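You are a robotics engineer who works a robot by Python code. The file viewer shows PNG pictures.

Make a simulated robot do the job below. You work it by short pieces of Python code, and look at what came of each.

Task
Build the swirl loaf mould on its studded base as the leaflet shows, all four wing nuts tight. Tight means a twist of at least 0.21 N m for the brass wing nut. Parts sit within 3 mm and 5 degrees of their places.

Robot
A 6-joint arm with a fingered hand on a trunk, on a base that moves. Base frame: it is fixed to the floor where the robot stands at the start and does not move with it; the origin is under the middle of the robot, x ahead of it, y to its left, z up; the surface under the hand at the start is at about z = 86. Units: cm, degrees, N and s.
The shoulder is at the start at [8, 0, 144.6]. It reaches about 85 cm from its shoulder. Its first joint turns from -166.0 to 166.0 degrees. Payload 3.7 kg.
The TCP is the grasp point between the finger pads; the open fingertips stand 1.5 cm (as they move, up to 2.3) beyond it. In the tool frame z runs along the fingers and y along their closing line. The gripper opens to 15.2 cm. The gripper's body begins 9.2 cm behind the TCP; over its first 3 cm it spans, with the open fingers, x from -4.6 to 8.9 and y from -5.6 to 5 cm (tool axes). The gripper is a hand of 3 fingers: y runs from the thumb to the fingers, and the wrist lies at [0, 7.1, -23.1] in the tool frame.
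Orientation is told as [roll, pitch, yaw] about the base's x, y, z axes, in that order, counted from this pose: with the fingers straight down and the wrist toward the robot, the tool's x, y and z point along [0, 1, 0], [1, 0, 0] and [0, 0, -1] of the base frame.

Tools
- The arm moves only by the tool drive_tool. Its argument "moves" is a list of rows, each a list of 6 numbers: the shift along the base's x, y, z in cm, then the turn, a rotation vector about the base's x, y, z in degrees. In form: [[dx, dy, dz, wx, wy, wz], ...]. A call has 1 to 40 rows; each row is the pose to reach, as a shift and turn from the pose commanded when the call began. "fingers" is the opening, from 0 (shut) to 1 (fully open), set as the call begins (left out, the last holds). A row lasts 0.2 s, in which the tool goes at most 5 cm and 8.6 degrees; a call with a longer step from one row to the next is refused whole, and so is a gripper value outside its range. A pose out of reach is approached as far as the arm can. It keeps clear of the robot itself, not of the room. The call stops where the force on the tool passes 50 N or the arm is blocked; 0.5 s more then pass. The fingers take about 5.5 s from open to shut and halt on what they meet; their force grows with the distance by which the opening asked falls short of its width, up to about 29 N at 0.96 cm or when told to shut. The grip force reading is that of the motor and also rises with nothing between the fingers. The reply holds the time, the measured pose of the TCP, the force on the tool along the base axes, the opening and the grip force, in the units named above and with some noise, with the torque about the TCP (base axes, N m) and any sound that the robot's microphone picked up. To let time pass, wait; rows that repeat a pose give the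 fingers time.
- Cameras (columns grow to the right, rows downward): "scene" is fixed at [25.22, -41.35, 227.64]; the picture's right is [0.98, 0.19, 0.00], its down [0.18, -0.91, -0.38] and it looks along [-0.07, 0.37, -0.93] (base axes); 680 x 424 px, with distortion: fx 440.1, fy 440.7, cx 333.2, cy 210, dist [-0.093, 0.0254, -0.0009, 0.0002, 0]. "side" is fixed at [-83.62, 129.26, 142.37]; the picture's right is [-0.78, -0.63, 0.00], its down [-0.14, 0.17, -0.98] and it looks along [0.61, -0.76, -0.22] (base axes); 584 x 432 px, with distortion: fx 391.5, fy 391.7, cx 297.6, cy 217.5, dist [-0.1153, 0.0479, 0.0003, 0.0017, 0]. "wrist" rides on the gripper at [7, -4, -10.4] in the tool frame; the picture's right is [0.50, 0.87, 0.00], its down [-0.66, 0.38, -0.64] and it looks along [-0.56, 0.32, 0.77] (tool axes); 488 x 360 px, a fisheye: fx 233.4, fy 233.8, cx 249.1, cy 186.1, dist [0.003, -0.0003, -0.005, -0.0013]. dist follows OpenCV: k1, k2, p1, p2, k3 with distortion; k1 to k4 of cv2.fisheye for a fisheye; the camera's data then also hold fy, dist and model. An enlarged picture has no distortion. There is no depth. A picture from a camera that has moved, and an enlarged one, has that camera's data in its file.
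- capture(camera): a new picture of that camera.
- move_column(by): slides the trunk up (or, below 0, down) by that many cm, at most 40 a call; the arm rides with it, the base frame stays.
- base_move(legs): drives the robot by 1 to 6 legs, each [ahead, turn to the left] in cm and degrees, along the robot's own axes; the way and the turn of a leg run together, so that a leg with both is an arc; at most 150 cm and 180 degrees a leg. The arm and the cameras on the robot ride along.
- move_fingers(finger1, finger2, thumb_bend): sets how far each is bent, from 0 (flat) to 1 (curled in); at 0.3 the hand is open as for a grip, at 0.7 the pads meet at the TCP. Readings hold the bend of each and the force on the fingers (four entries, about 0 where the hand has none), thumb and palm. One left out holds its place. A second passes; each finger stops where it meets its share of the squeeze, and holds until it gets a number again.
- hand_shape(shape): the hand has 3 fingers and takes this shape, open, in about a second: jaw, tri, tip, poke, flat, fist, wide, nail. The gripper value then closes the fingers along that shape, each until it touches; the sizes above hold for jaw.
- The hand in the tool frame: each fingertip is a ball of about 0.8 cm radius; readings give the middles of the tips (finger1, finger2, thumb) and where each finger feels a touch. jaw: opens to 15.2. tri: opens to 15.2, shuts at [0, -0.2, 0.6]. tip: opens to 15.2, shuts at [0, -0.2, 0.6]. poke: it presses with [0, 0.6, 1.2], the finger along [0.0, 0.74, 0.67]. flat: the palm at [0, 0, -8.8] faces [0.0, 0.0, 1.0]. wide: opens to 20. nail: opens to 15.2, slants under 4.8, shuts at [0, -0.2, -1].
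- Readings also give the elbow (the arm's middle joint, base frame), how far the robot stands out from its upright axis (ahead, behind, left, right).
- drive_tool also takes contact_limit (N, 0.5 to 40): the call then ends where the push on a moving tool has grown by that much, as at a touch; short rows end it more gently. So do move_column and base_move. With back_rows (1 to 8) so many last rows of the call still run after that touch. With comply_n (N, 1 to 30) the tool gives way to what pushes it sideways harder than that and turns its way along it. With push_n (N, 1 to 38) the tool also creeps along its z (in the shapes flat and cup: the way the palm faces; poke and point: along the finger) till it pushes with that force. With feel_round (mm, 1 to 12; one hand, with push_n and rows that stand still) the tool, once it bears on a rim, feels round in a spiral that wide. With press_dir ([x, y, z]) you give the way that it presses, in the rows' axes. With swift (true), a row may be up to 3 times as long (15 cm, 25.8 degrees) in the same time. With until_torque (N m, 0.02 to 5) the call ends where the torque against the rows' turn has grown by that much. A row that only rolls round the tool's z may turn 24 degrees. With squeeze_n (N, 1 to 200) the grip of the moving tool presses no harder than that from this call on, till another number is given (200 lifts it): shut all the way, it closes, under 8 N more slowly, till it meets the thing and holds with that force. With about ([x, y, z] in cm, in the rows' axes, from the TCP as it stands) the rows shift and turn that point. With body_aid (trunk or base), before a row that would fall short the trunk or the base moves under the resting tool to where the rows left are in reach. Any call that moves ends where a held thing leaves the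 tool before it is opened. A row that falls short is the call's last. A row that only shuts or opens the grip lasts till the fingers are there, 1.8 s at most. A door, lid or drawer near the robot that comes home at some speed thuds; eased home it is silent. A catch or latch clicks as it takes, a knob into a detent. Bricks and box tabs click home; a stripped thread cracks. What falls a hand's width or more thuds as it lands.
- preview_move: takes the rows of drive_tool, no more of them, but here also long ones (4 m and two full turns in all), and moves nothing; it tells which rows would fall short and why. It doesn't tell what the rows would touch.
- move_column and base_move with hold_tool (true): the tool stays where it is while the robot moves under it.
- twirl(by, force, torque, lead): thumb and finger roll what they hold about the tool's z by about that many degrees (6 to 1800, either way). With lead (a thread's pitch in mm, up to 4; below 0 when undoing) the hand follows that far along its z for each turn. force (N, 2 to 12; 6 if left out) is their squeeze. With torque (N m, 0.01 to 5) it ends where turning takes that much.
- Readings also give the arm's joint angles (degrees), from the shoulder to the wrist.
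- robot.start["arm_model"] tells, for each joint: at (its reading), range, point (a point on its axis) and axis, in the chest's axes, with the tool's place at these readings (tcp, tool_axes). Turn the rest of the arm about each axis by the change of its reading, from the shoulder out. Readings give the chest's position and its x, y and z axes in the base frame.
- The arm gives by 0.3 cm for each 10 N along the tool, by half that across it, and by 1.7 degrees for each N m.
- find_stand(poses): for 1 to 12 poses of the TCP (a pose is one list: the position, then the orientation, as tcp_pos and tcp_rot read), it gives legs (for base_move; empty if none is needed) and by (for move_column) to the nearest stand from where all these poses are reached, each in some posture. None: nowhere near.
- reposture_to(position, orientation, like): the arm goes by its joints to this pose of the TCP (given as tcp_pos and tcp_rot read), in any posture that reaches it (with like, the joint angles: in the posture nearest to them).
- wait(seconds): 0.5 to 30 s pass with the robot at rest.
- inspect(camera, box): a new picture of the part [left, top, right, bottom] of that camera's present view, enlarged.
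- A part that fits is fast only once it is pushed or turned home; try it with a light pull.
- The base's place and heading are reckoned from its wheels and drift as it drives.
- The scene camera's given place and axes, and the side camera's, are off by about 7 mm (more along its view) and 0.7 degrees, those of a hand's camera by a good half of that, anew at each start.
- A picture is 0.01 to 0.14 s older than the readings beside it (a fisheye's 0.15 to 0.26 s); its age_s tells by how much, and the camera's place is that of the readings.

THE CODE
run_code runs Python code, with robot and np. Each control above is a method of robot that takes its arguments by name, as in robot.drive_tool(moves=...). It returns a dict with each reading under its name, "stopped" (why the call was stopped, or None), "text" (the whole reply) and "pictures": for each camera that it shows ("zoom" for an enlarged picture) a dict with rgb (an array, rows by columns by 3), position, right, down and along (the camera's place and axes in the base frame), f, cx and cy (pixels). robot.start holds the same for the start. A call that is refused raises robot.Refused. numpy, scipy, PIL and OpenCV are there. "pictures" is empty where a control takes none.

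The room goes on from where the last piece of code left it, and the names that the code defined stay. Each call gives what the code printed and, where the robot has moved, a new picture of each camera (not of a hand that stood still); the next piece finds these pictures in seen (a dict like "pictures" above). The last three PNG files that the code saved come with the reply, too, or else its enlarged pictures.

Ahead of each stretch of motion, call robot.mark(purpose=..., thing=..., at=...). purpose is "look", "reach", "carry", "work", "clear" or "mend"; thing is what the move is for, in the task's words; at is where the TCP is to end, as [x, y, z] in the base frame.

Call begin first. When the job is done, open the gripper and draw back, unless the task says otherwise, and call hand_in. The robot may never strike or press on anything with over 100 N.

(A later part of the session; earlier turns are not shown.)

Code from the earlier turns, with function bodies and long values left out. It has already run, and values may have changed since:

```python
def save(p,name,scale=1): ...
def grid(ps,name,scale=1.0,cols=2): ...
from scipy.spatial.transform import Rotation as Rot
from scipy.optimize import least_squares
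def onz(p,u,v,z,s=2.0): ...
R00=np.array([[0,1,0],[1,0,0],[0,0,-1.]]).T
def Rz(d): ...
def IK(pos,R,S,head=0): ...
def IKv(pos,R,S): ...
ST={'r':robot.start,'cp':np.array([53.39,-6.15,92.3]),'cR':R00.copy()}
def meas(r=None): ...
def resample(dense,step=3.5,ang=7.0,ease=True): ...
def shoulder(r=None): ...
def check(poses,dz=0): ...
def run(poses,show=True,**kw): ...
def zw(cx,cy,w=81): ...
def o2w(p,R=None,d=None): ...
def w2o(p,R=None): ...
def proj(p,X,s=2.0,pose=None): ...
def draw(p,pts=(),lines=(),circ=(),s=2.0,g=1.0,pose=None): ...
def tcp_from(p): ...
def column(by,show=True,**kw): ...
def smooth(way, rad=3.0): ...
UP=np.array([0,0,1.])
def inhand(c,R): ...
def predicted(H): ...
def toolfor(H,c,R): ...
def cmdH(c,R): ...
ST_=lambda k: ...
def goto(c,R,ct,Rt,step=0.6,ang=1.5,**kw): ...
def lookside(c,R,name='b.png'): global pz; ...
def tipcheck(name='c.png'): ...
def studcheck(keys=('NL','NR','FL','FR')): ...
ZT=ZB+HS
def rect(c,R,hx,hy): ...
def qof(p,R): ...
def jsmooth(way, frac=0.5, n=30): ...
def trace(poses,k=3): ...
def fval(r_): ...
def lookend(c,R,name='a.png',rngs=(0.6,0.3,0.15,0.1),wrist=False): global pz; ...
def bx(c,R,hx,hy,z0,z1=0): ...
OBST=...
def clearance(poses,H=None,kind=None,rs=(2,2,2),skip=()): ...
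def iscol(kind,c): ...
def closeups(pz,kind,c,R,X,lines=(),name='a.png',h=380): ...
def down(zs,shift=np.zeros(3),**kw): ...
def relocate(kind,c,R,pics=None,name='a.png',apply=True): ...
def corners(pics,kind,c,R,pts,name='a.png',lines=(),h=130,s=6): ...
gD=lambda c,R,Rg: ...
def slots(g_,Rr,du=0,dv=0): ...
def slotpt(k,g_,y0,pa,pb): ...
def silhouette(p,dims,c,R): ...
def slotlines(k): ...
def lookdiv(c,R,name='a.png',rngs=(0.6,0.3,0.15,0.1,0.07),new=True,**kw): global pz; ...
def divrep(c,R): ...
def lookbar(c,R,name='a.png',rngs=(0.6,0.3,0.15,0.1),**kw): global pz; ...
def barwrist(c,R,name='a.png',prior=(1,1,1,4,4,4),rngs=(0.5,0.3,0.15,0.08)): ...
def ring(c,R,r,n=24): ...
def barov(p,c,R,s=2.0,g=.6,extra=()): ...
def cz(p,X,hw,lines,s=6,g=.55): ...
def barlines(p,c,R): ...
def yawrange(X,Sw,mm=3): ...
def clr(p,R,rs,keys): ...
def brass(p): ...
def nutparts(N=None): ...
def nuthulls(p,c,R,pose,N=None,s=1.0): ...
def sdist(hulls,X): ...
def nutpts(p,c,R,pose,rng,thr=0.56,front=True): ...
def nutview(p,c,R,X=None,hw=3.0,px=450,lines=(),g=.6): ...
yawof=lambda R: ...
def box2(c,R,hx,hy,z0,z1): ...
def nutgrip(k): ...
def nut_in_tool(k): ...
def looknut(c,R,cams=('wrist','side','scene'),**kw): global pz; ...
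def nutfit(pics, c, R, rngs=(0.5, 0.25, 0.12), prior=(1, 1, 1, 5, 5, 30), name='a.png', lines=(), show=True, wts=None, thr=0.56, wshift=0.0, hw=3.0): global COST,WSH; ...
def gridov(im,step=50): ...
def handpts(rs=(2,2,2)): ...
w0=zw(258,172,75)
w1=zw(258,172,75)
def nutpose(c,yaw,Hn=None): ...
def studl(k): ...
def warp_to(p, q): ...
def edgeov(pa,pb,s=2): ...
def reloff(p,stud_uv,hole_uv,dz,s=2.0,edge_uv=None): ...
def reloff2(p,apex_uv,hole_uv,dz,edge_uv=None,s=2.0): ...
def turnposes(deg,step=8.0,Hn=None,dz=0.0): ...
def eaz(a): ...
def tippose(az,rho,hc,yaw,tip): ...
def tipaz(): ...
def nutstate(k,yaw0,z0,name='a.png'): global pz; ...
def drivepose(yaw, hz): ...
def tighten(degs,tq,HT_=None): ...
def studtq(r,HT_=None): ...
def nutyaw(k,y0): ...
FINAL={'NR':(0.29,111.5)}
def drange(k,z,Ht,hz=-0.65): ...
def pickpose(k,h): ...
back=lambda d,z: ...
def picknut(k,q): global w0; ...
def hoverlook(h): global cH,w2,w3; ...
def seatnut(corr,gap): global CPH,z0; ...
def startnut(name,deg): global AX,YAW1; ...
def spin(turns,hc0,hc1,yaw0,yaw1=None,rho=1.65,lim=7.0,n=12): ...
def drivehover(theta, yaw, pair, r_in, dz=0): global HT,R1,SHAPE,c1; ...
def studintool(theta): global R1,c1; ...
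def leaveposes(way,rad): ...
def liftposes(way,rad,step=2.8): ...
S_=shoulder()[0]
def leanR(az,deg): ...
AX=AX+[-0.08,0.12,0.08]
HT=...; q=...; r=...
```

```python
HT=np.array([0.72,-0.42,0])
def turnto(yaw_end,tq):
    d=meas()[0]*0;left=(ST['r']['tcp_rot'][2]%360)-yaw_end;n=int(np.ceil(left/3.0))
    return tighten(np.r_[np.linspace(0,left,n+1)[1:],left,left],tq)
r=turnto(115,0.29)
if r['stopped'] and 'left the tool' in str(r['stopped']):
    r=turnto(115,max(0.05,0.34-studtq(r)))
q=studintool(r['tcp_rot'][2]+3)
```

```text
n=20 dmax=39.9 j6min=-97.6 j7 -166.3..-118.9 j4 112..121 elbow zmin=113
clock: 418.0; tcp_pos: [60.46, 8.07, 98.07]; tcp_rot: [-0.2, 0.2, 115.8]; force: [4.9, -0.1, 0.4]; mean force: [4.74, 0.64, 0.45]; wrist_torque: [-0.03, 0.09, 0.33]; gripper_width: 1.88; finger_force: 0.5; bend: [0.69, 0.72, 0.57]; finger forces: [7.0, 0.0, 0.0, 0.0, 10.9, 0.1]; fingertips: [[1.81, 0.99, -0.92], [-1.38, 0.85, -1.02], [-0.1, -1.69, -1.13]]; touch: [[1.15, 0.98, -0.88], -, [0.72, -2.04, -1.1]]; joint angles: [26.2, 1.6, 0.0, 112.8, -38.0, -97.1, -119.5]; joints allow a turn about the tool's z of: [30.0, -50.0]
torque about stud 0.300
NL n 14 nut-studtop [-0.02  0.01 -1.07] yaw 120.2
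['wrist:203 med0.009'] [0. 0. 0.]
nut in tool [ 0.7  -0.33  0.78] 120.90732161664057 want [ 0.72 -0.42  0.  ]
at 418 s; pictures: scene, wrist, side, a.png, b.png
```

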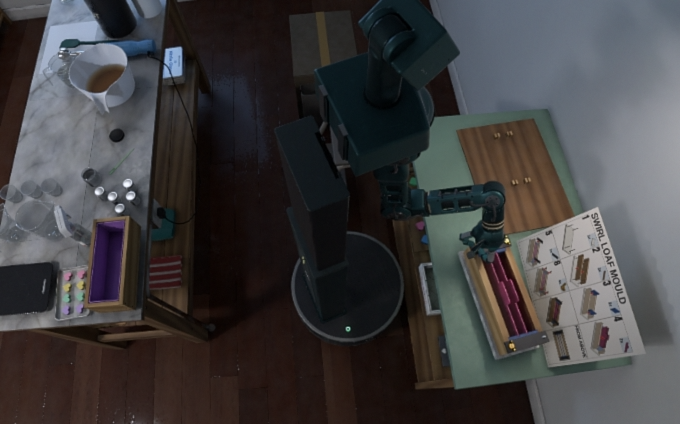

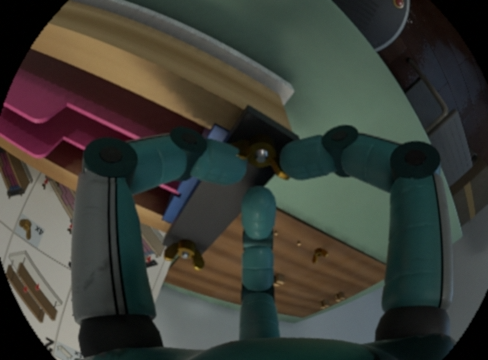

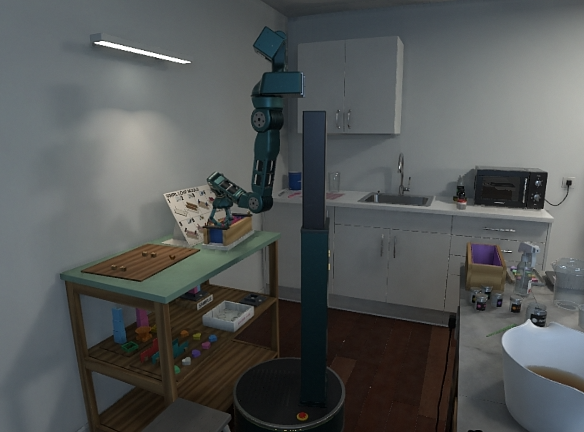

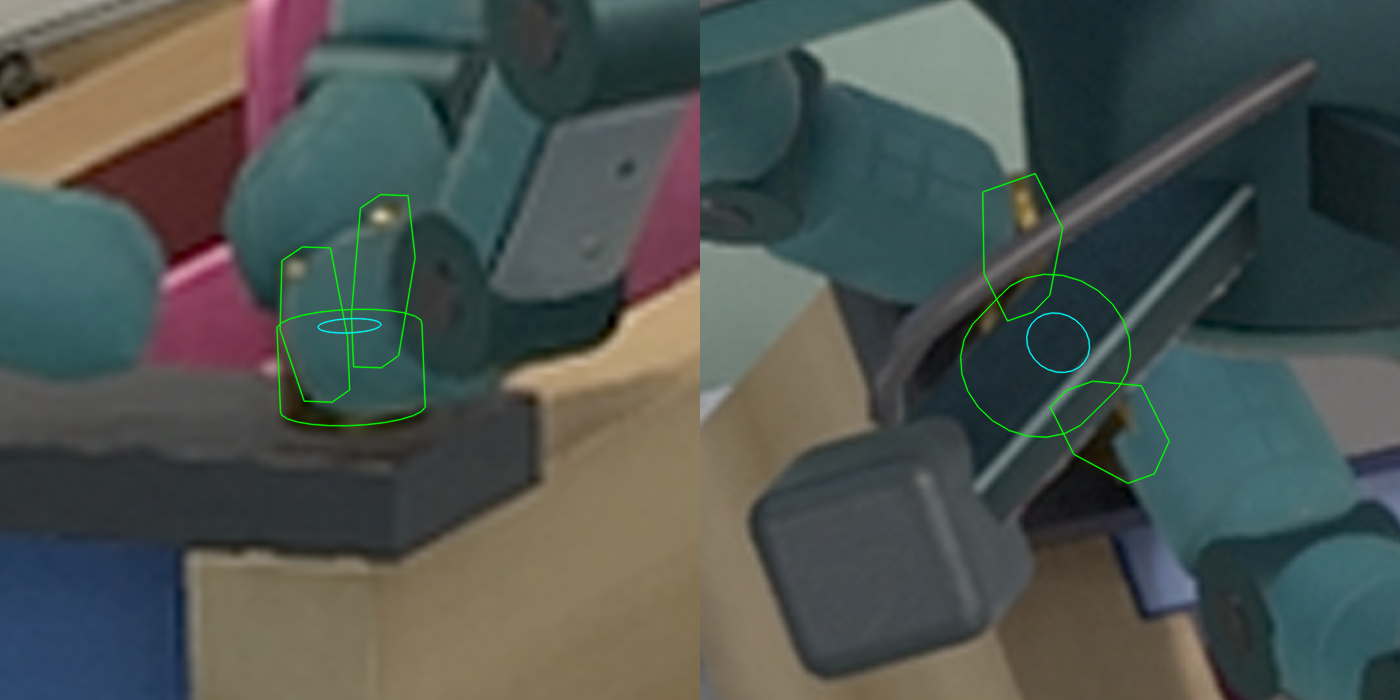

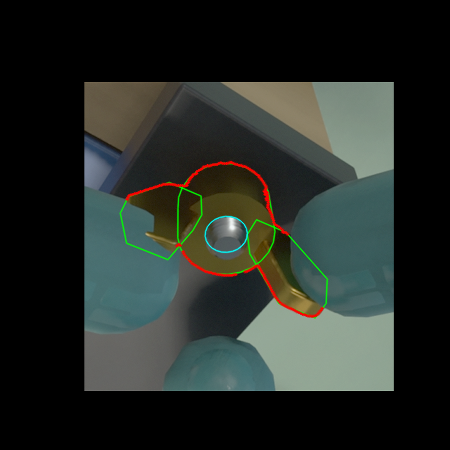

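```python
r=tighten([2.5,5,5,5],0.15)
q=studintool(116);FINAL['NL']=(round(studtq(r),2),116)
assert studtq(r)>0.26
OBST['nNL']=box2(ST_('NL'),Rz(116),1.6,0.7,ZT+1,ZT+2.9)
hov=pickpose(1,2.6)
print(check([pickpose(1,-0.5)]),check([pickpose(1,-0.5)],dz=-3.5))
```

```text
n=4 dmax=40.3 j6min=-100.4 j7 -116.8..-114.9 j4 111..112 elbow zmin=114
clock: 418.9; tcp_pos: [60.51, 8.07, 98.12]; tcp_rot: [0.0, 0.2, 110.9]; force: [5.7, 0.6, 0.3]; mean force: [5.77, 0.54, 1.13]; wrist_torque: [0.02, 0.09, 0.37]; gripper_width: 1.88; finger_force: 0.5; bend: [0.69, 0.72, 0.57]; finger forces: [7.4, 0.1, 0.0, 0.1, 12.4, 0.0]; fingertips: [[1.81, 0.99, -0.92], [-1.38, 0.85, -1.02], [-0.1, -1.69, -1.13]]; touch: [[1.19, 1.0, -0.9], -, [0.56, -2.0, -1.08]]; joint angles: [25.9, 2.7, 0.0, 111.5, -39.6, -100.0, -115.8]; joints allow a turn about the tool's z of: [20.0, -50.0]
torque about stud 0.335
NL n 15 nut-studtop [-0.    0.01 -0.93] yaw 109.6
['wrist:299 med0.009'] [0. 0. 0.]
nut in tool [ 0.77 -0.36  0.65] 116.88554423077858 want [ 0.72 -0.42  0.  ]
n=1 dmax=60.3 j6min=-83.5 j7 -59.0..-59.0 j4 27..27 elbow zmin=123
n=1 dmax=58.2 j6min=-94.9 j7 -67.7..-67.7 j4 47..47 elbow zmin=117
True True
at 419 s; pictures: scene, wrist, side, a.png, b.png
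```

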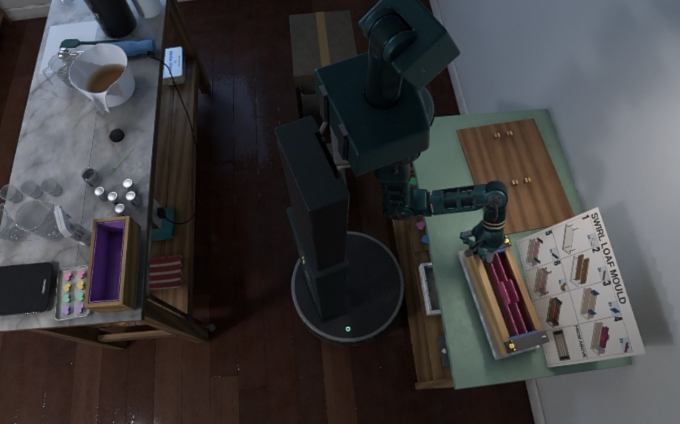

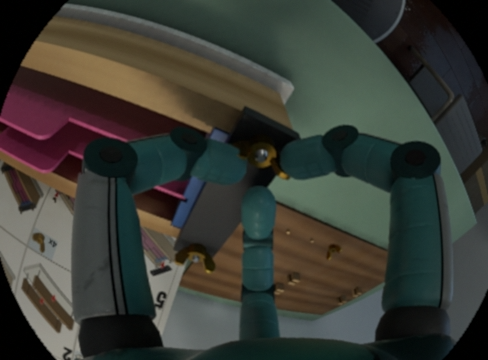

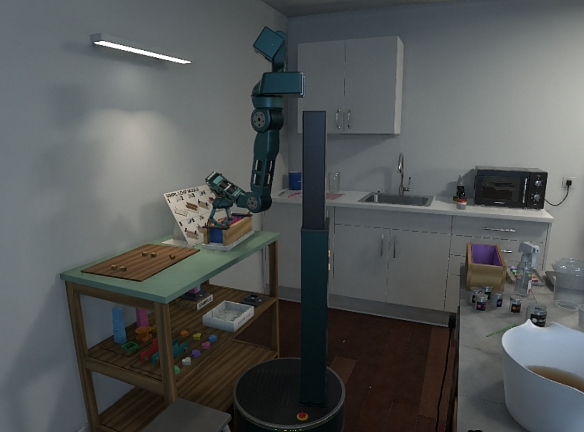

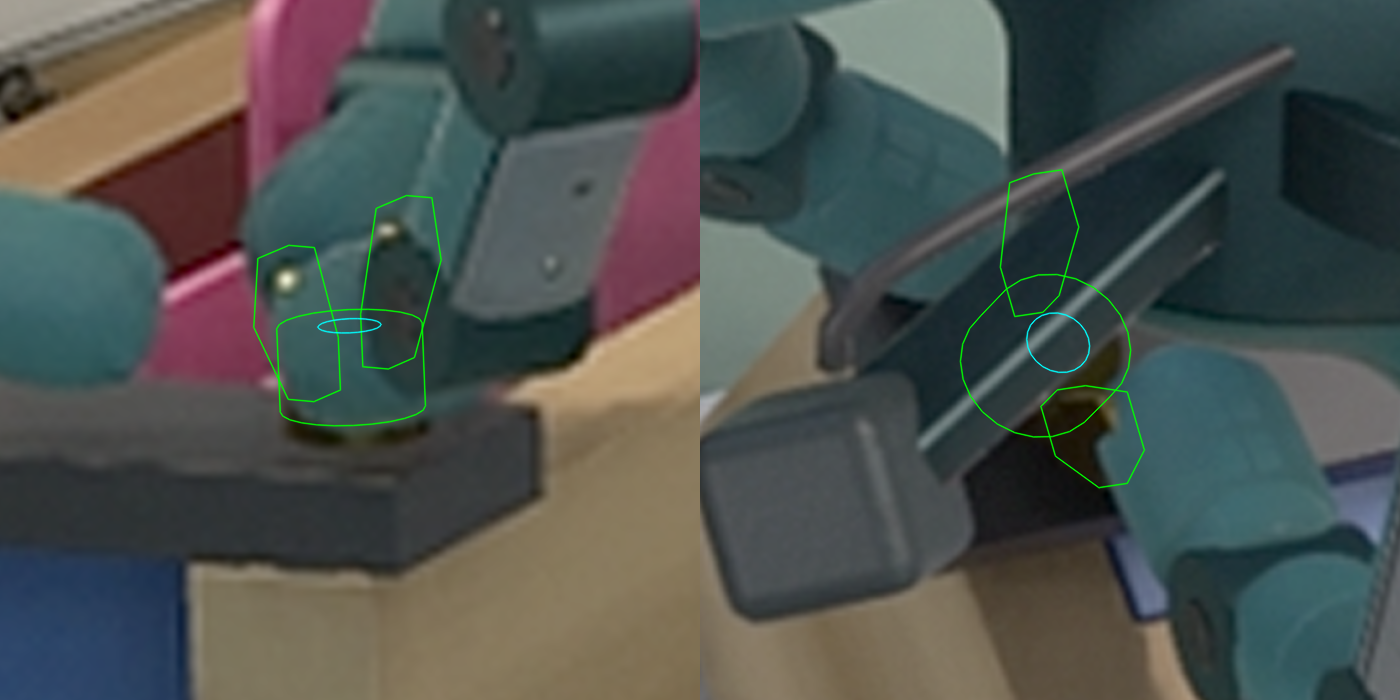

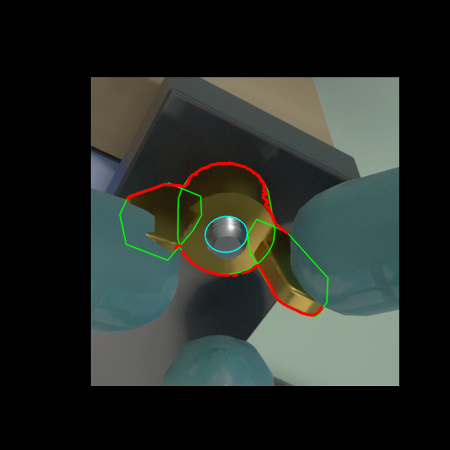

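```python
hov=pickpose(1,2.6+3.5)
poses=leaveposes([(np.r_[hov[0][:2]+[-0.5,-3.5],99.0],hov[1]),hov],[5])
assert check(poses);clearance(poses[3:],rs=(2.25,)*3,skip=('NL',))
robot.mark(purpose='reach',thing='fourth wing nut',at=[float(x) for x in pickpose(1,0)[0]])
r=run(poses,fingers=fval(2.25),squeeze_n=8)
assert not r['stopped']
r=column(-3.5)
q=nut_in_tool(1)
studcheck(('FR',));c1,R1=nutstate('FL',[116],-1.12,name='b.png');c1,R1=nutstate('NL',[116],-1.12,name='b.png')
```

```text
n=16 dmax=56.4 j6min=-113.0 j7 -127.6..-72.9 j4 58..119 elbow zmin=113
clearance {'sN': (3.92, 0), 'endL': (3.94, 0), 'bar1': (2.94, 0), 'pN': (4.79, 0), 'nNL': (1.1, 0), 'nFL': (4.04, 4), 'nut1': (4.28, 12)}
clock: 423.4; tcp_pos: [65.05, 35.25, 92.88]; tcp_rot: [-0.2, 0.0, 111.5]; force: [-1.4, 0.2, 0.2]; wrist_torque: [0.0, 0.02, 0.02]; gripper_width: 2.93; finger_force: 0.1; bend: [0.68, 0.68, 0.54]; finger forces: [0.1, 0.0, 0.0, 0.1, 0.0, 0.0]; fingertips: [[2.02, 1.21, -0.95], [-2.01, 1.09, -1.01], [-0.04, -2.27, -1.02]]; joint angles: [-8.5, 30.9, 0.0, 57.5, -38.1, -101.4, -73.1]; joints allow a turn about the tool's z of: [250.0, -90.0]
err to goal [-0.02  0.09  0.18] [ 0.07 -0.19  0.35]
clock: 424.4; tcp_pos: [65.07, 35.19, 89.29]; tcp_rot: [-0.2, 0.1, 111.0]; force: [0.0, -0.9, -0.6]; wrist_torque: [0.03, 0.0, 0.0]; gripper_width: 2.93; finger_force: 0.1; bend: [0.68, 0.68, 0.54]; finger forces: [0.1, 0.0, 0.0, 0.0, 0.1, 0.0]; fingertips: [[2.02, 1.21, -0.95], [-2.01, 1.09, -1.01], [-0.04, -2.27, -1.02]]; joint angles: [-8.4, 30.9, 0.0, 57.6, -38.1, -101.7, -72.9]
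['wrist:204 med0.006'] [0. 0. 0.]
nut in tool [-0.05 -0.22  2.57] 21.287222176203326
FR [-0.08  0.05 -0.  ]; 
FL n 155 nut-studtop [-0.03  0.04 -1.05] yaw 117.9
NL n 145 nut-studtop [-0.01  0.04 -1.13] yaw 117.9
at 424 s; pictures: scene, wrist, side, a.png, b.png
```

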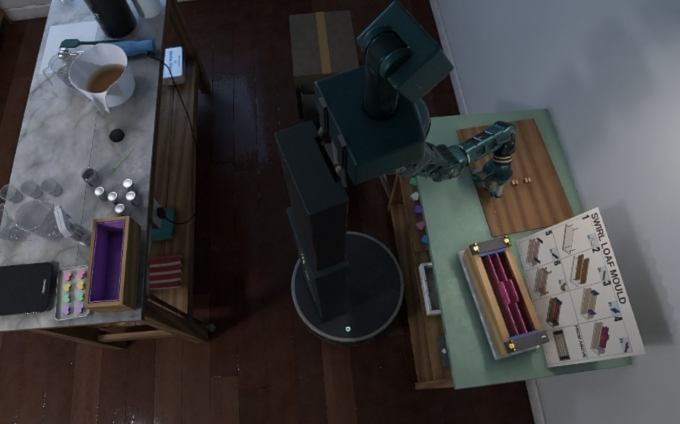

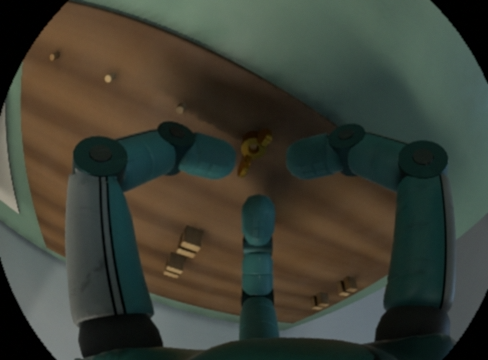

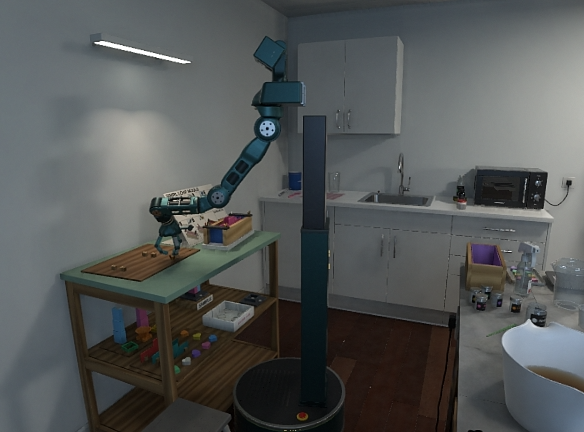

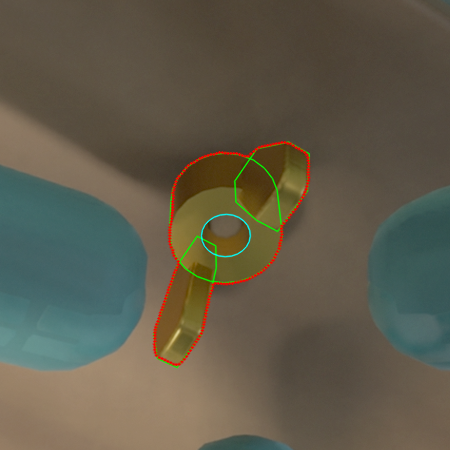

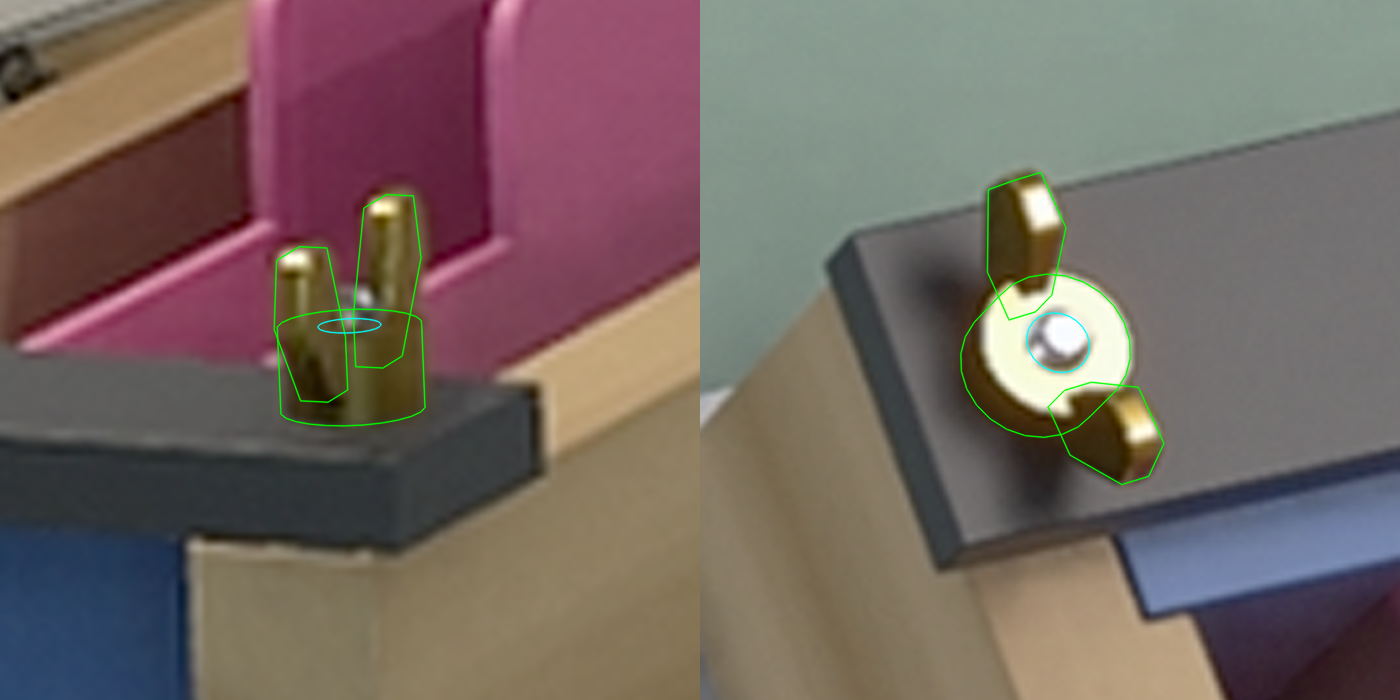

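```python
ok=picknut(1,q)
KS='FR';HN=np.array([0.08,-0.2,-0.15]);YAW0=111
S_,h_=shoulder()
for dz in(-12,-14,-16):
    print(dz,S_[2]+dz,[drange('FR',S_[2]+dz,Rz(a)@[0,0.9,0]) for a in(0,240)],drange('FR',S_[2]+dz,HN,1.4),drange('FR',S_[2]+dz,HN,-0.9),[np.round(IK(*nutpose(ST_('FR')+h*UP+[-2,0,0],y),S_+[0,0,dz],h_)[2]) for y,h in((80,0),(111,1.5),(144,3))])
```

```text
n=9 dmax=58.2 j6min=-100.5 j7 -72.3..-67.9 j4 47..56 elbow zmin=117
clock: 426.5; tcp_pos: [65.09, 35.15, 86.7]; tcp_rot: [-0.2, 0.1, 111.0]; force: [0.4, 0.3, 0.2]; wrist_torque: [0.04, -0.02, 0.01]; gripper_width: 2.93; finger_force: 0.1; bend: [0.68, 0.68, 0.54]; finger forces: [0.3, 0.1, 0.0, 0.0, 0.1, 0.0]; fingertips: [[2.02, 1.21, -0.95], [-1.96, 1.09, -0.97], [-0.04, -2.27, -1.02]]; touch: [[1.95, 1.24, -0.19], -, -]; joint angles: [-8.3, 32.5, 0.0, 48.8, -37.4, -96.0, -68.5]; joints allow a turn about the tool's z of: [30.0, -90.0]; stopped in row 7: the force on the tool changed by as much as was asked; the commanded pose now lies on the row's line, as far along as the tool got
err to goal [-0.05  0.05  0.58] [-0.02 -0.22 -0.15]
['wrist:222 med0.009'] [0. 0. 0.]
nut in tool [-0.05 -0.2  -0.06] 21.24910817625808
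clock: 428.5; tcp_pos: [65.09, 35.14, 86.69]; tcp_rot: [-0.2, 0.1, 111.0]; force: [0.5, 0.3, -0.6]; mean force: [-0.29, -0.03, 0.68]; wrist_torque: [0.02, 0.0, 0.02]; gripper_width: 1.24; finger_force: 4.8; bend: [0.74, 0.74, 0.57]; finger forces: [2.7, 3.8, 0.1, 0.0, 3.8, 0.1]; fingertips: [[1.04, 0.58, -1.05], [-0.96, 0.58, -1.01], [0.04, -1.67, -0.98]]; touch: [[0.49, 0.17, -1.05], [-0.57, 0.15, -1.08], [0.03, -0.99, -1.0]]; joint angles: [-8.3, 32.5, 0.0, 48.8, -37.4, -95.9, -68.4]; joints allow a turn about the tool's z of: [30.0, -90.0]
err to goal [ 0.   -0.01 -0.01] [0. 0. 0.]
-12 132.05 [(78, 145), (82, 145)] (75, 144) (78, 145) [array([ 57.,   0., 117.]), array([ 54.,  -0., 113.]), array([ 53.,  -1., 112.])]
-14 130.05 [(74, 144), (80, 145)] (72, 144) (75, 144) [array([ 57.,  -0., 116.]), array([ 55.,  -0., 112.]), array([ 53.,  -2., 111.])]
-16 128.05 [(72, 144), (78, 145)] (71, 144) (73, 144) [array([ 57.,  -0., 114.]), array([ 55.,  -0., 111.]), array([ 54.,  -2., 110.])]
at 429 s; pictures: scene, wrist, side, a.png, b.png
```

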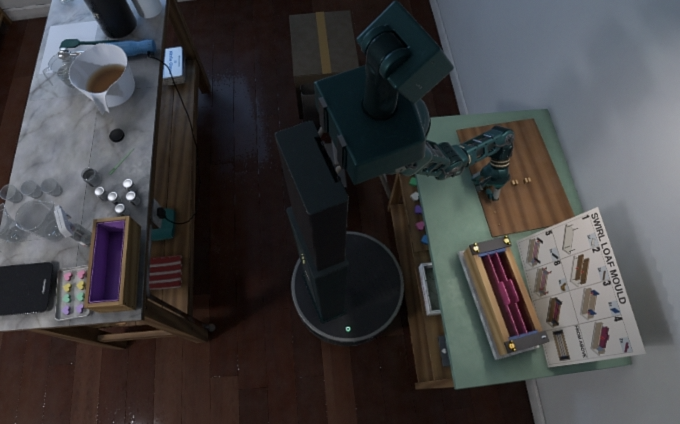

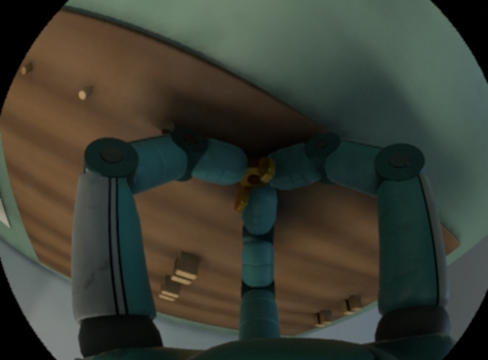

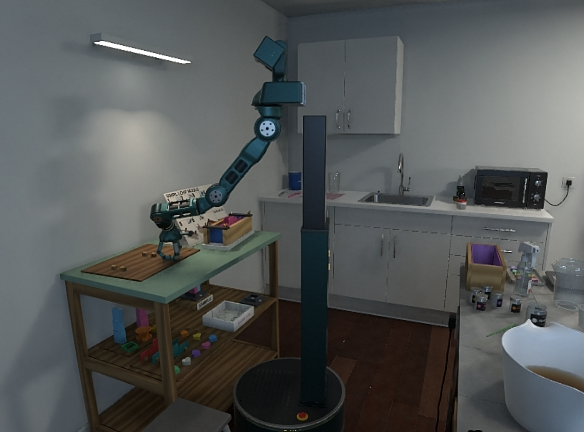

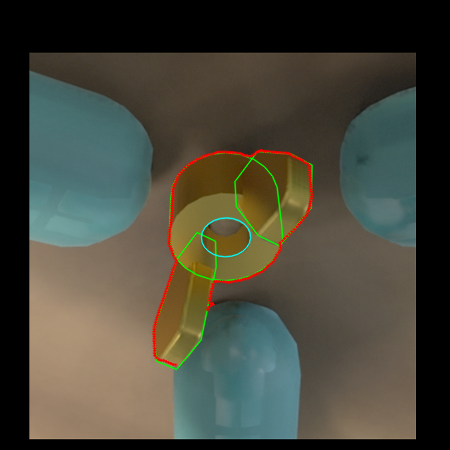

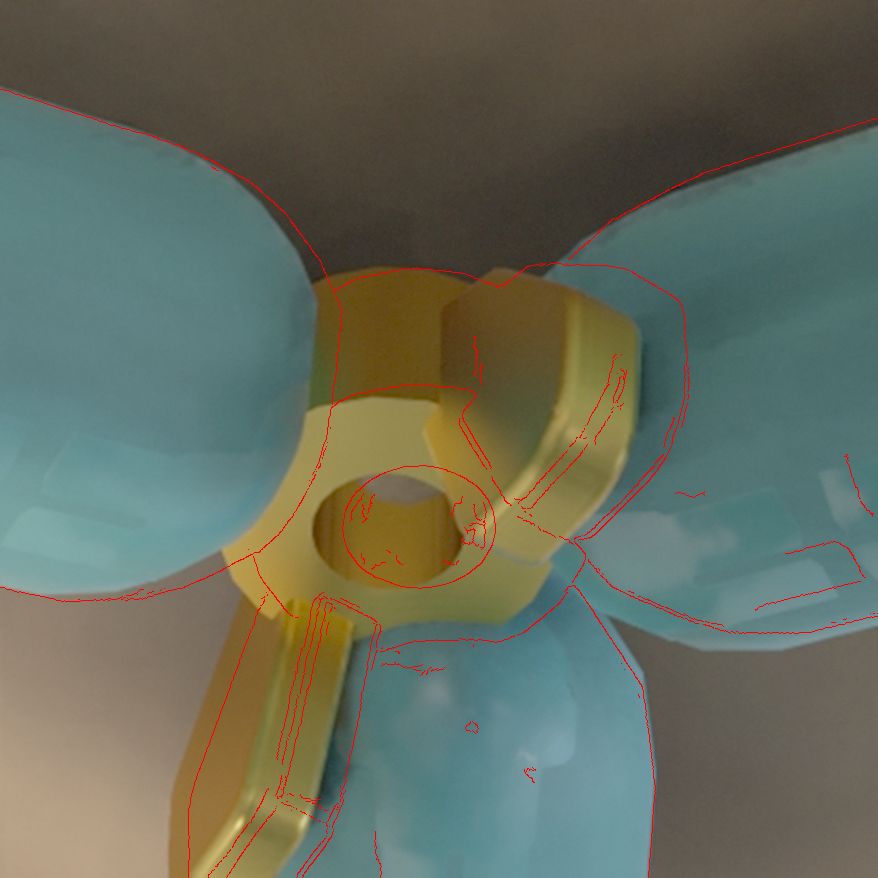

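```python
for k in('nut1','hub1'): OBST.pop(k)
robot.mark(purpose='carry',thing='fourth wing nut',at=[float(x) for x in w2o(ST_(KS)-0.9*UP)])
r=down([-0.3,-0.7,-1.3,-2.0,-2.5])
w2=zw(258,172,75);w5=zw(258,180,85)
grid([edgeov(w0,w2,1.8),gridov(draw(w5,s=2,g=.5))],'a.png',1)
save(gridov(draw(w1,s=2,g=.5)),'b.png')
```

```text
n=5 dmax=57.6 j6min=-101.7 j7 -72.8..-69.2 j4 51..58 elbow zmin=116
clock: 430.0; tcp_pos: [65.21, 35.13, 89.11]; tcp_rot: [-0.2, 0.1, 111.0]; force: [-1.0, -0.1, -0.1]; wrist_torque: [-0.03, -0.02, 0.0]; gripper_width: 1.25; finger_force: 3.7; bend: [0.74, 0.74, 0.57]; finger forces: [2.1, 3.0, 0.0, 0.0, 3.5, 0.1]; fingertips: [[1.09, 0.55, -1.02], [-1.04, 0.52, -1.1], [0.04, -1.67, -0.98]]; touch: [[0.53, 0.23, -0.99], [-0.58, 0.11, -1.06], [-0.05, -1.0, -1.02]]; joint angles: [-8.3, 31.0, 0.0, 56.9, -38.0, -101.2, -72.6]; joints allow a turn about the tool's z of: [250.0, -90.0]
err to goal [ 0.12 -0.02 -0.09] [0. 0. 0.]
at 430 s; pictures: scene, wrist, side, a.png, b.png
```

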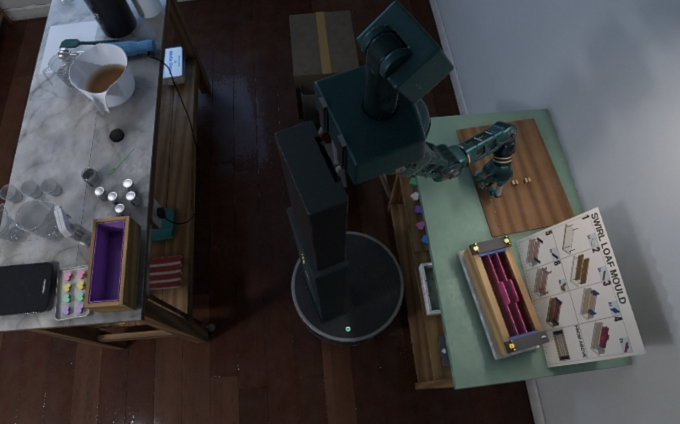

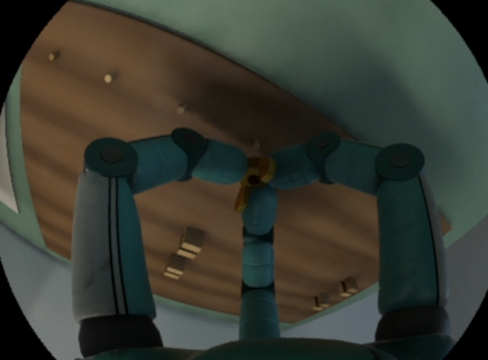

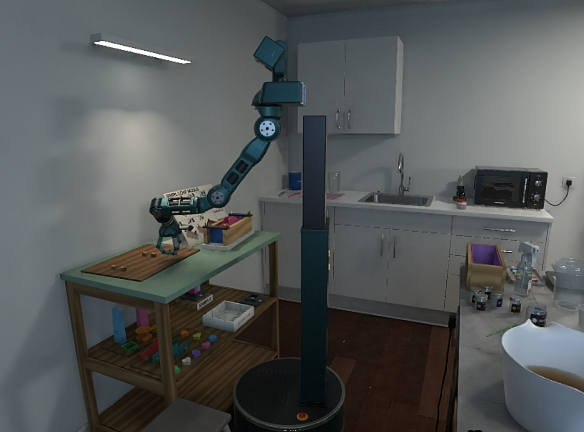

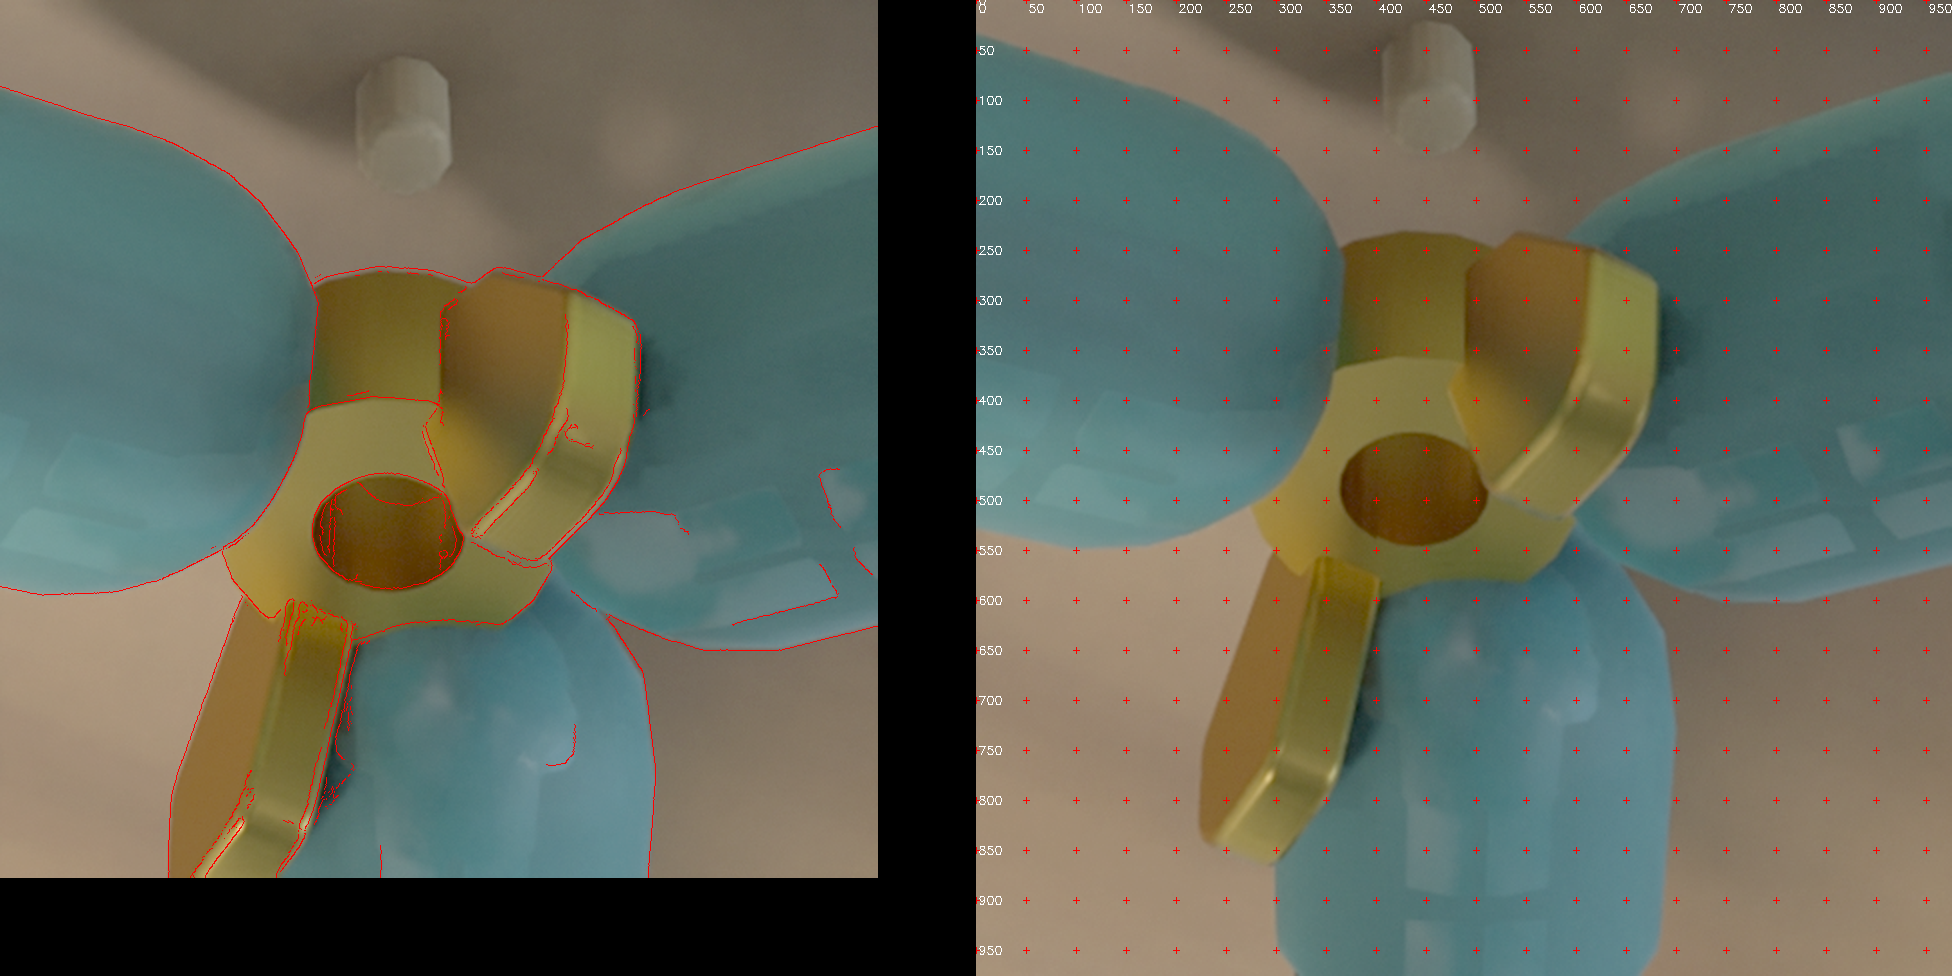

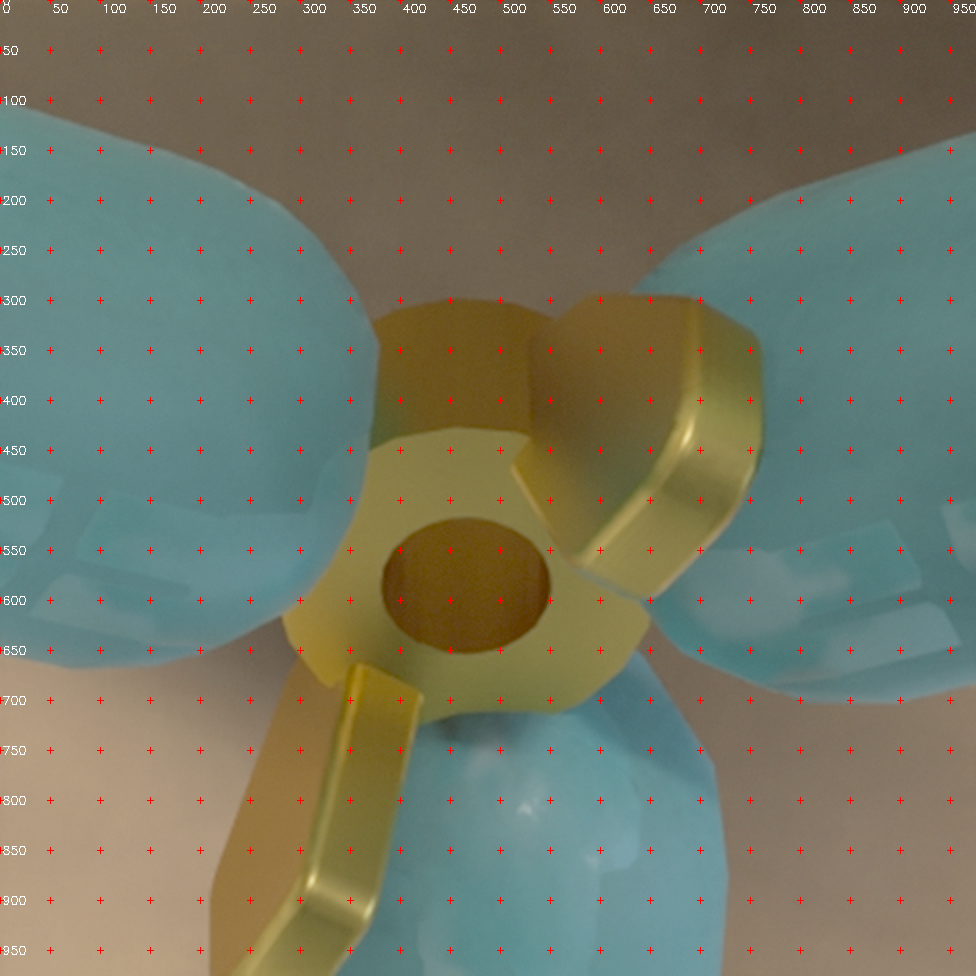

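```python
pts=[((466,585),(438,489),.84),((577,566),(512,492),1.8),((643,601),(585,519),1.8),((692,299),(615,250),1.19),((758,338),(681,281),1.19),((512,467),(472,392),.84),((356,663),(345,556),.84),((421,694),(403,580),.84),((310,880),(296,770),1.8),((372,912),(356,788),1.8),((465,298),(445,230),0)]
pa,Ra=o2w(*tcp_from(w1));pb,Rb_=o2w(*tcp_from(w5))
Q=np.array([Ra.T@(onz(w1,*a,pa[2]+0.15+z)-pa) for a,b,z in pts]);c0=Q[0]+[0,0,.84];print(c0,np.round(Q-c0,2).tolist())
UV=np.array([b for a,b,z in pts],float)
def res(x):
    X=c0+x[:3]+(Q-c0)@Rot.from_rotvec(np.radians(x[3:])).as_matrix().T;e=proj(w5,pb+X@Rb_.T,2.0)-UV;e[-1,0]*=0.2
    return np.r_[e.ravel(),x[2]*40]
sol=least_squares(res,np.zeros(6));print(sol.x,np.round(sol.fun,1))
```

```text
[-0.08 -0.13 -0.15] [[0.0, 0.0, -0.84], [0.89, -0.15, -1.8], [0.87, 0.13, -1.8], [1.66, -0.15, -1.18], [1.64, 0.14, -1.18], [0.55, -0.14, -0.84], [-0.54, -0.16, -0.84], [-0.55, 0.13, -0.84], [-0.83, -0.2, -1.8], [-0.86, 0.09, -1.8], [0.64, -0.37, 0.0]]
[ 0.05 -0.17 -0.17  0.69  3.58 -2.74] [-1.   1.8  4.9  1.7 -6.3  3.   2.  -1.3 -1.6 -0.3 -1.  -2.5 -1.4  3.   0.6  3.9  3.5 -8.6  0.8 -1.  -2.5 -0.3 -6.7]
at 430 s; pictures: none, as the robot has not moved
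```

```python
HN=np.array([0.03,-0.4,-0.2]);YAW0=109
g=nutpose(ST_(KS)+1.7*UP,YAW0)
m1=(np.array([70.8,20.0,101.8]),Rz(4)@ST['cR'])
m2=nutpose(ST_(KS)+3.3*UP+[-1.5,5,0],YAW0+1)
poses=resample(smooth([m1,m2,g],rad=[6,3]),3.0,6)
assert check(poses);clearance(poses,rs=(1.3,1.3,1.6))
r=run(poses);assert not r['stopped']
r=column(-15.5,hold_tool=True)
hoverlook(1.7)
```

```text
n=22 dmax=59.2 j6min=-108.9 j7 -127.5..-75.3 j4 40..93 elbow zmin=115
clearance {'table': (3.1, 0), 'nFL': (2.75, 10), 'FL': (3.66, 10), 'bar1': (4.37, 10), 'pFt': (3.76, 16), 'sF': (3.58, 21), 'FR': (1.67, 21), 'bar2': (2.57, 21), 'endR': (3.57, 21), 'pF': (4.33, 21)}
clock: 434.9; tcp_pos: [81.67, -15.91, 100.06]; tcp_rot: [0.0, -0.3, 108.7]; force: [0.4, 0.1, 0.2]; wrist_torque: [-0.01, 0.01, 0.0]; gripper_width: 1.2; finger_force: 5.8; bend: [0.74, 0.73, 0.58]; finger forces: [3.5, 4.2, 0.0, 0.0, 5.3, 0.0]; fingertips: [[1.09, 0.55, -1.02], [-1.04, 0.52, -1.1], [-0.03, -1.65, -1.06]]; touch: [[0.54, 0.24, -1.02], [-0.54, 0.2, -1.09], [-0.12, -1.0, -1.02]]; joint angles: [54.4, 52.7, 0.0, 38.3, -32.3, -66.7, -123.3]; joints allow a turn about the tool's z of: [10.0, -30.0]
err to goal [ 0.09 -0.11 -0.02] [0.28 0.1  0.05]
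clock: 437.9; tcp_pos: [81.67, -15.91, 100.1]; tcp_rot: [-0.1, -0.1, 108.7]; force: [-0.3, 0.7, -0.7]; wrist_torque: [-0.02, 0.02, -0.03]; gripper_width: 1.19; finger_force: 5.5; bend: [0.74, 0.74, 0.58]; finger forces: [3.8, 4.8, 0.0, 0.0, 5.5, 0.1]; fingertips: [[1.09, 0.55, -1.02], [-1.04, 0.52, -1.1], [-0.03, -1.65, -1.06]]; touch: [[0.49, 0.2, -0.97], [-0.62, 0.17, -1.03], [-0.09, -1.01, -0.99]]; joint angles: [54.4, 58.2, 0.0, 60.6, -29.4, -90.4, -137.6]
at 438 s; pictures: scene, wrist, side, a.png, b.png
```

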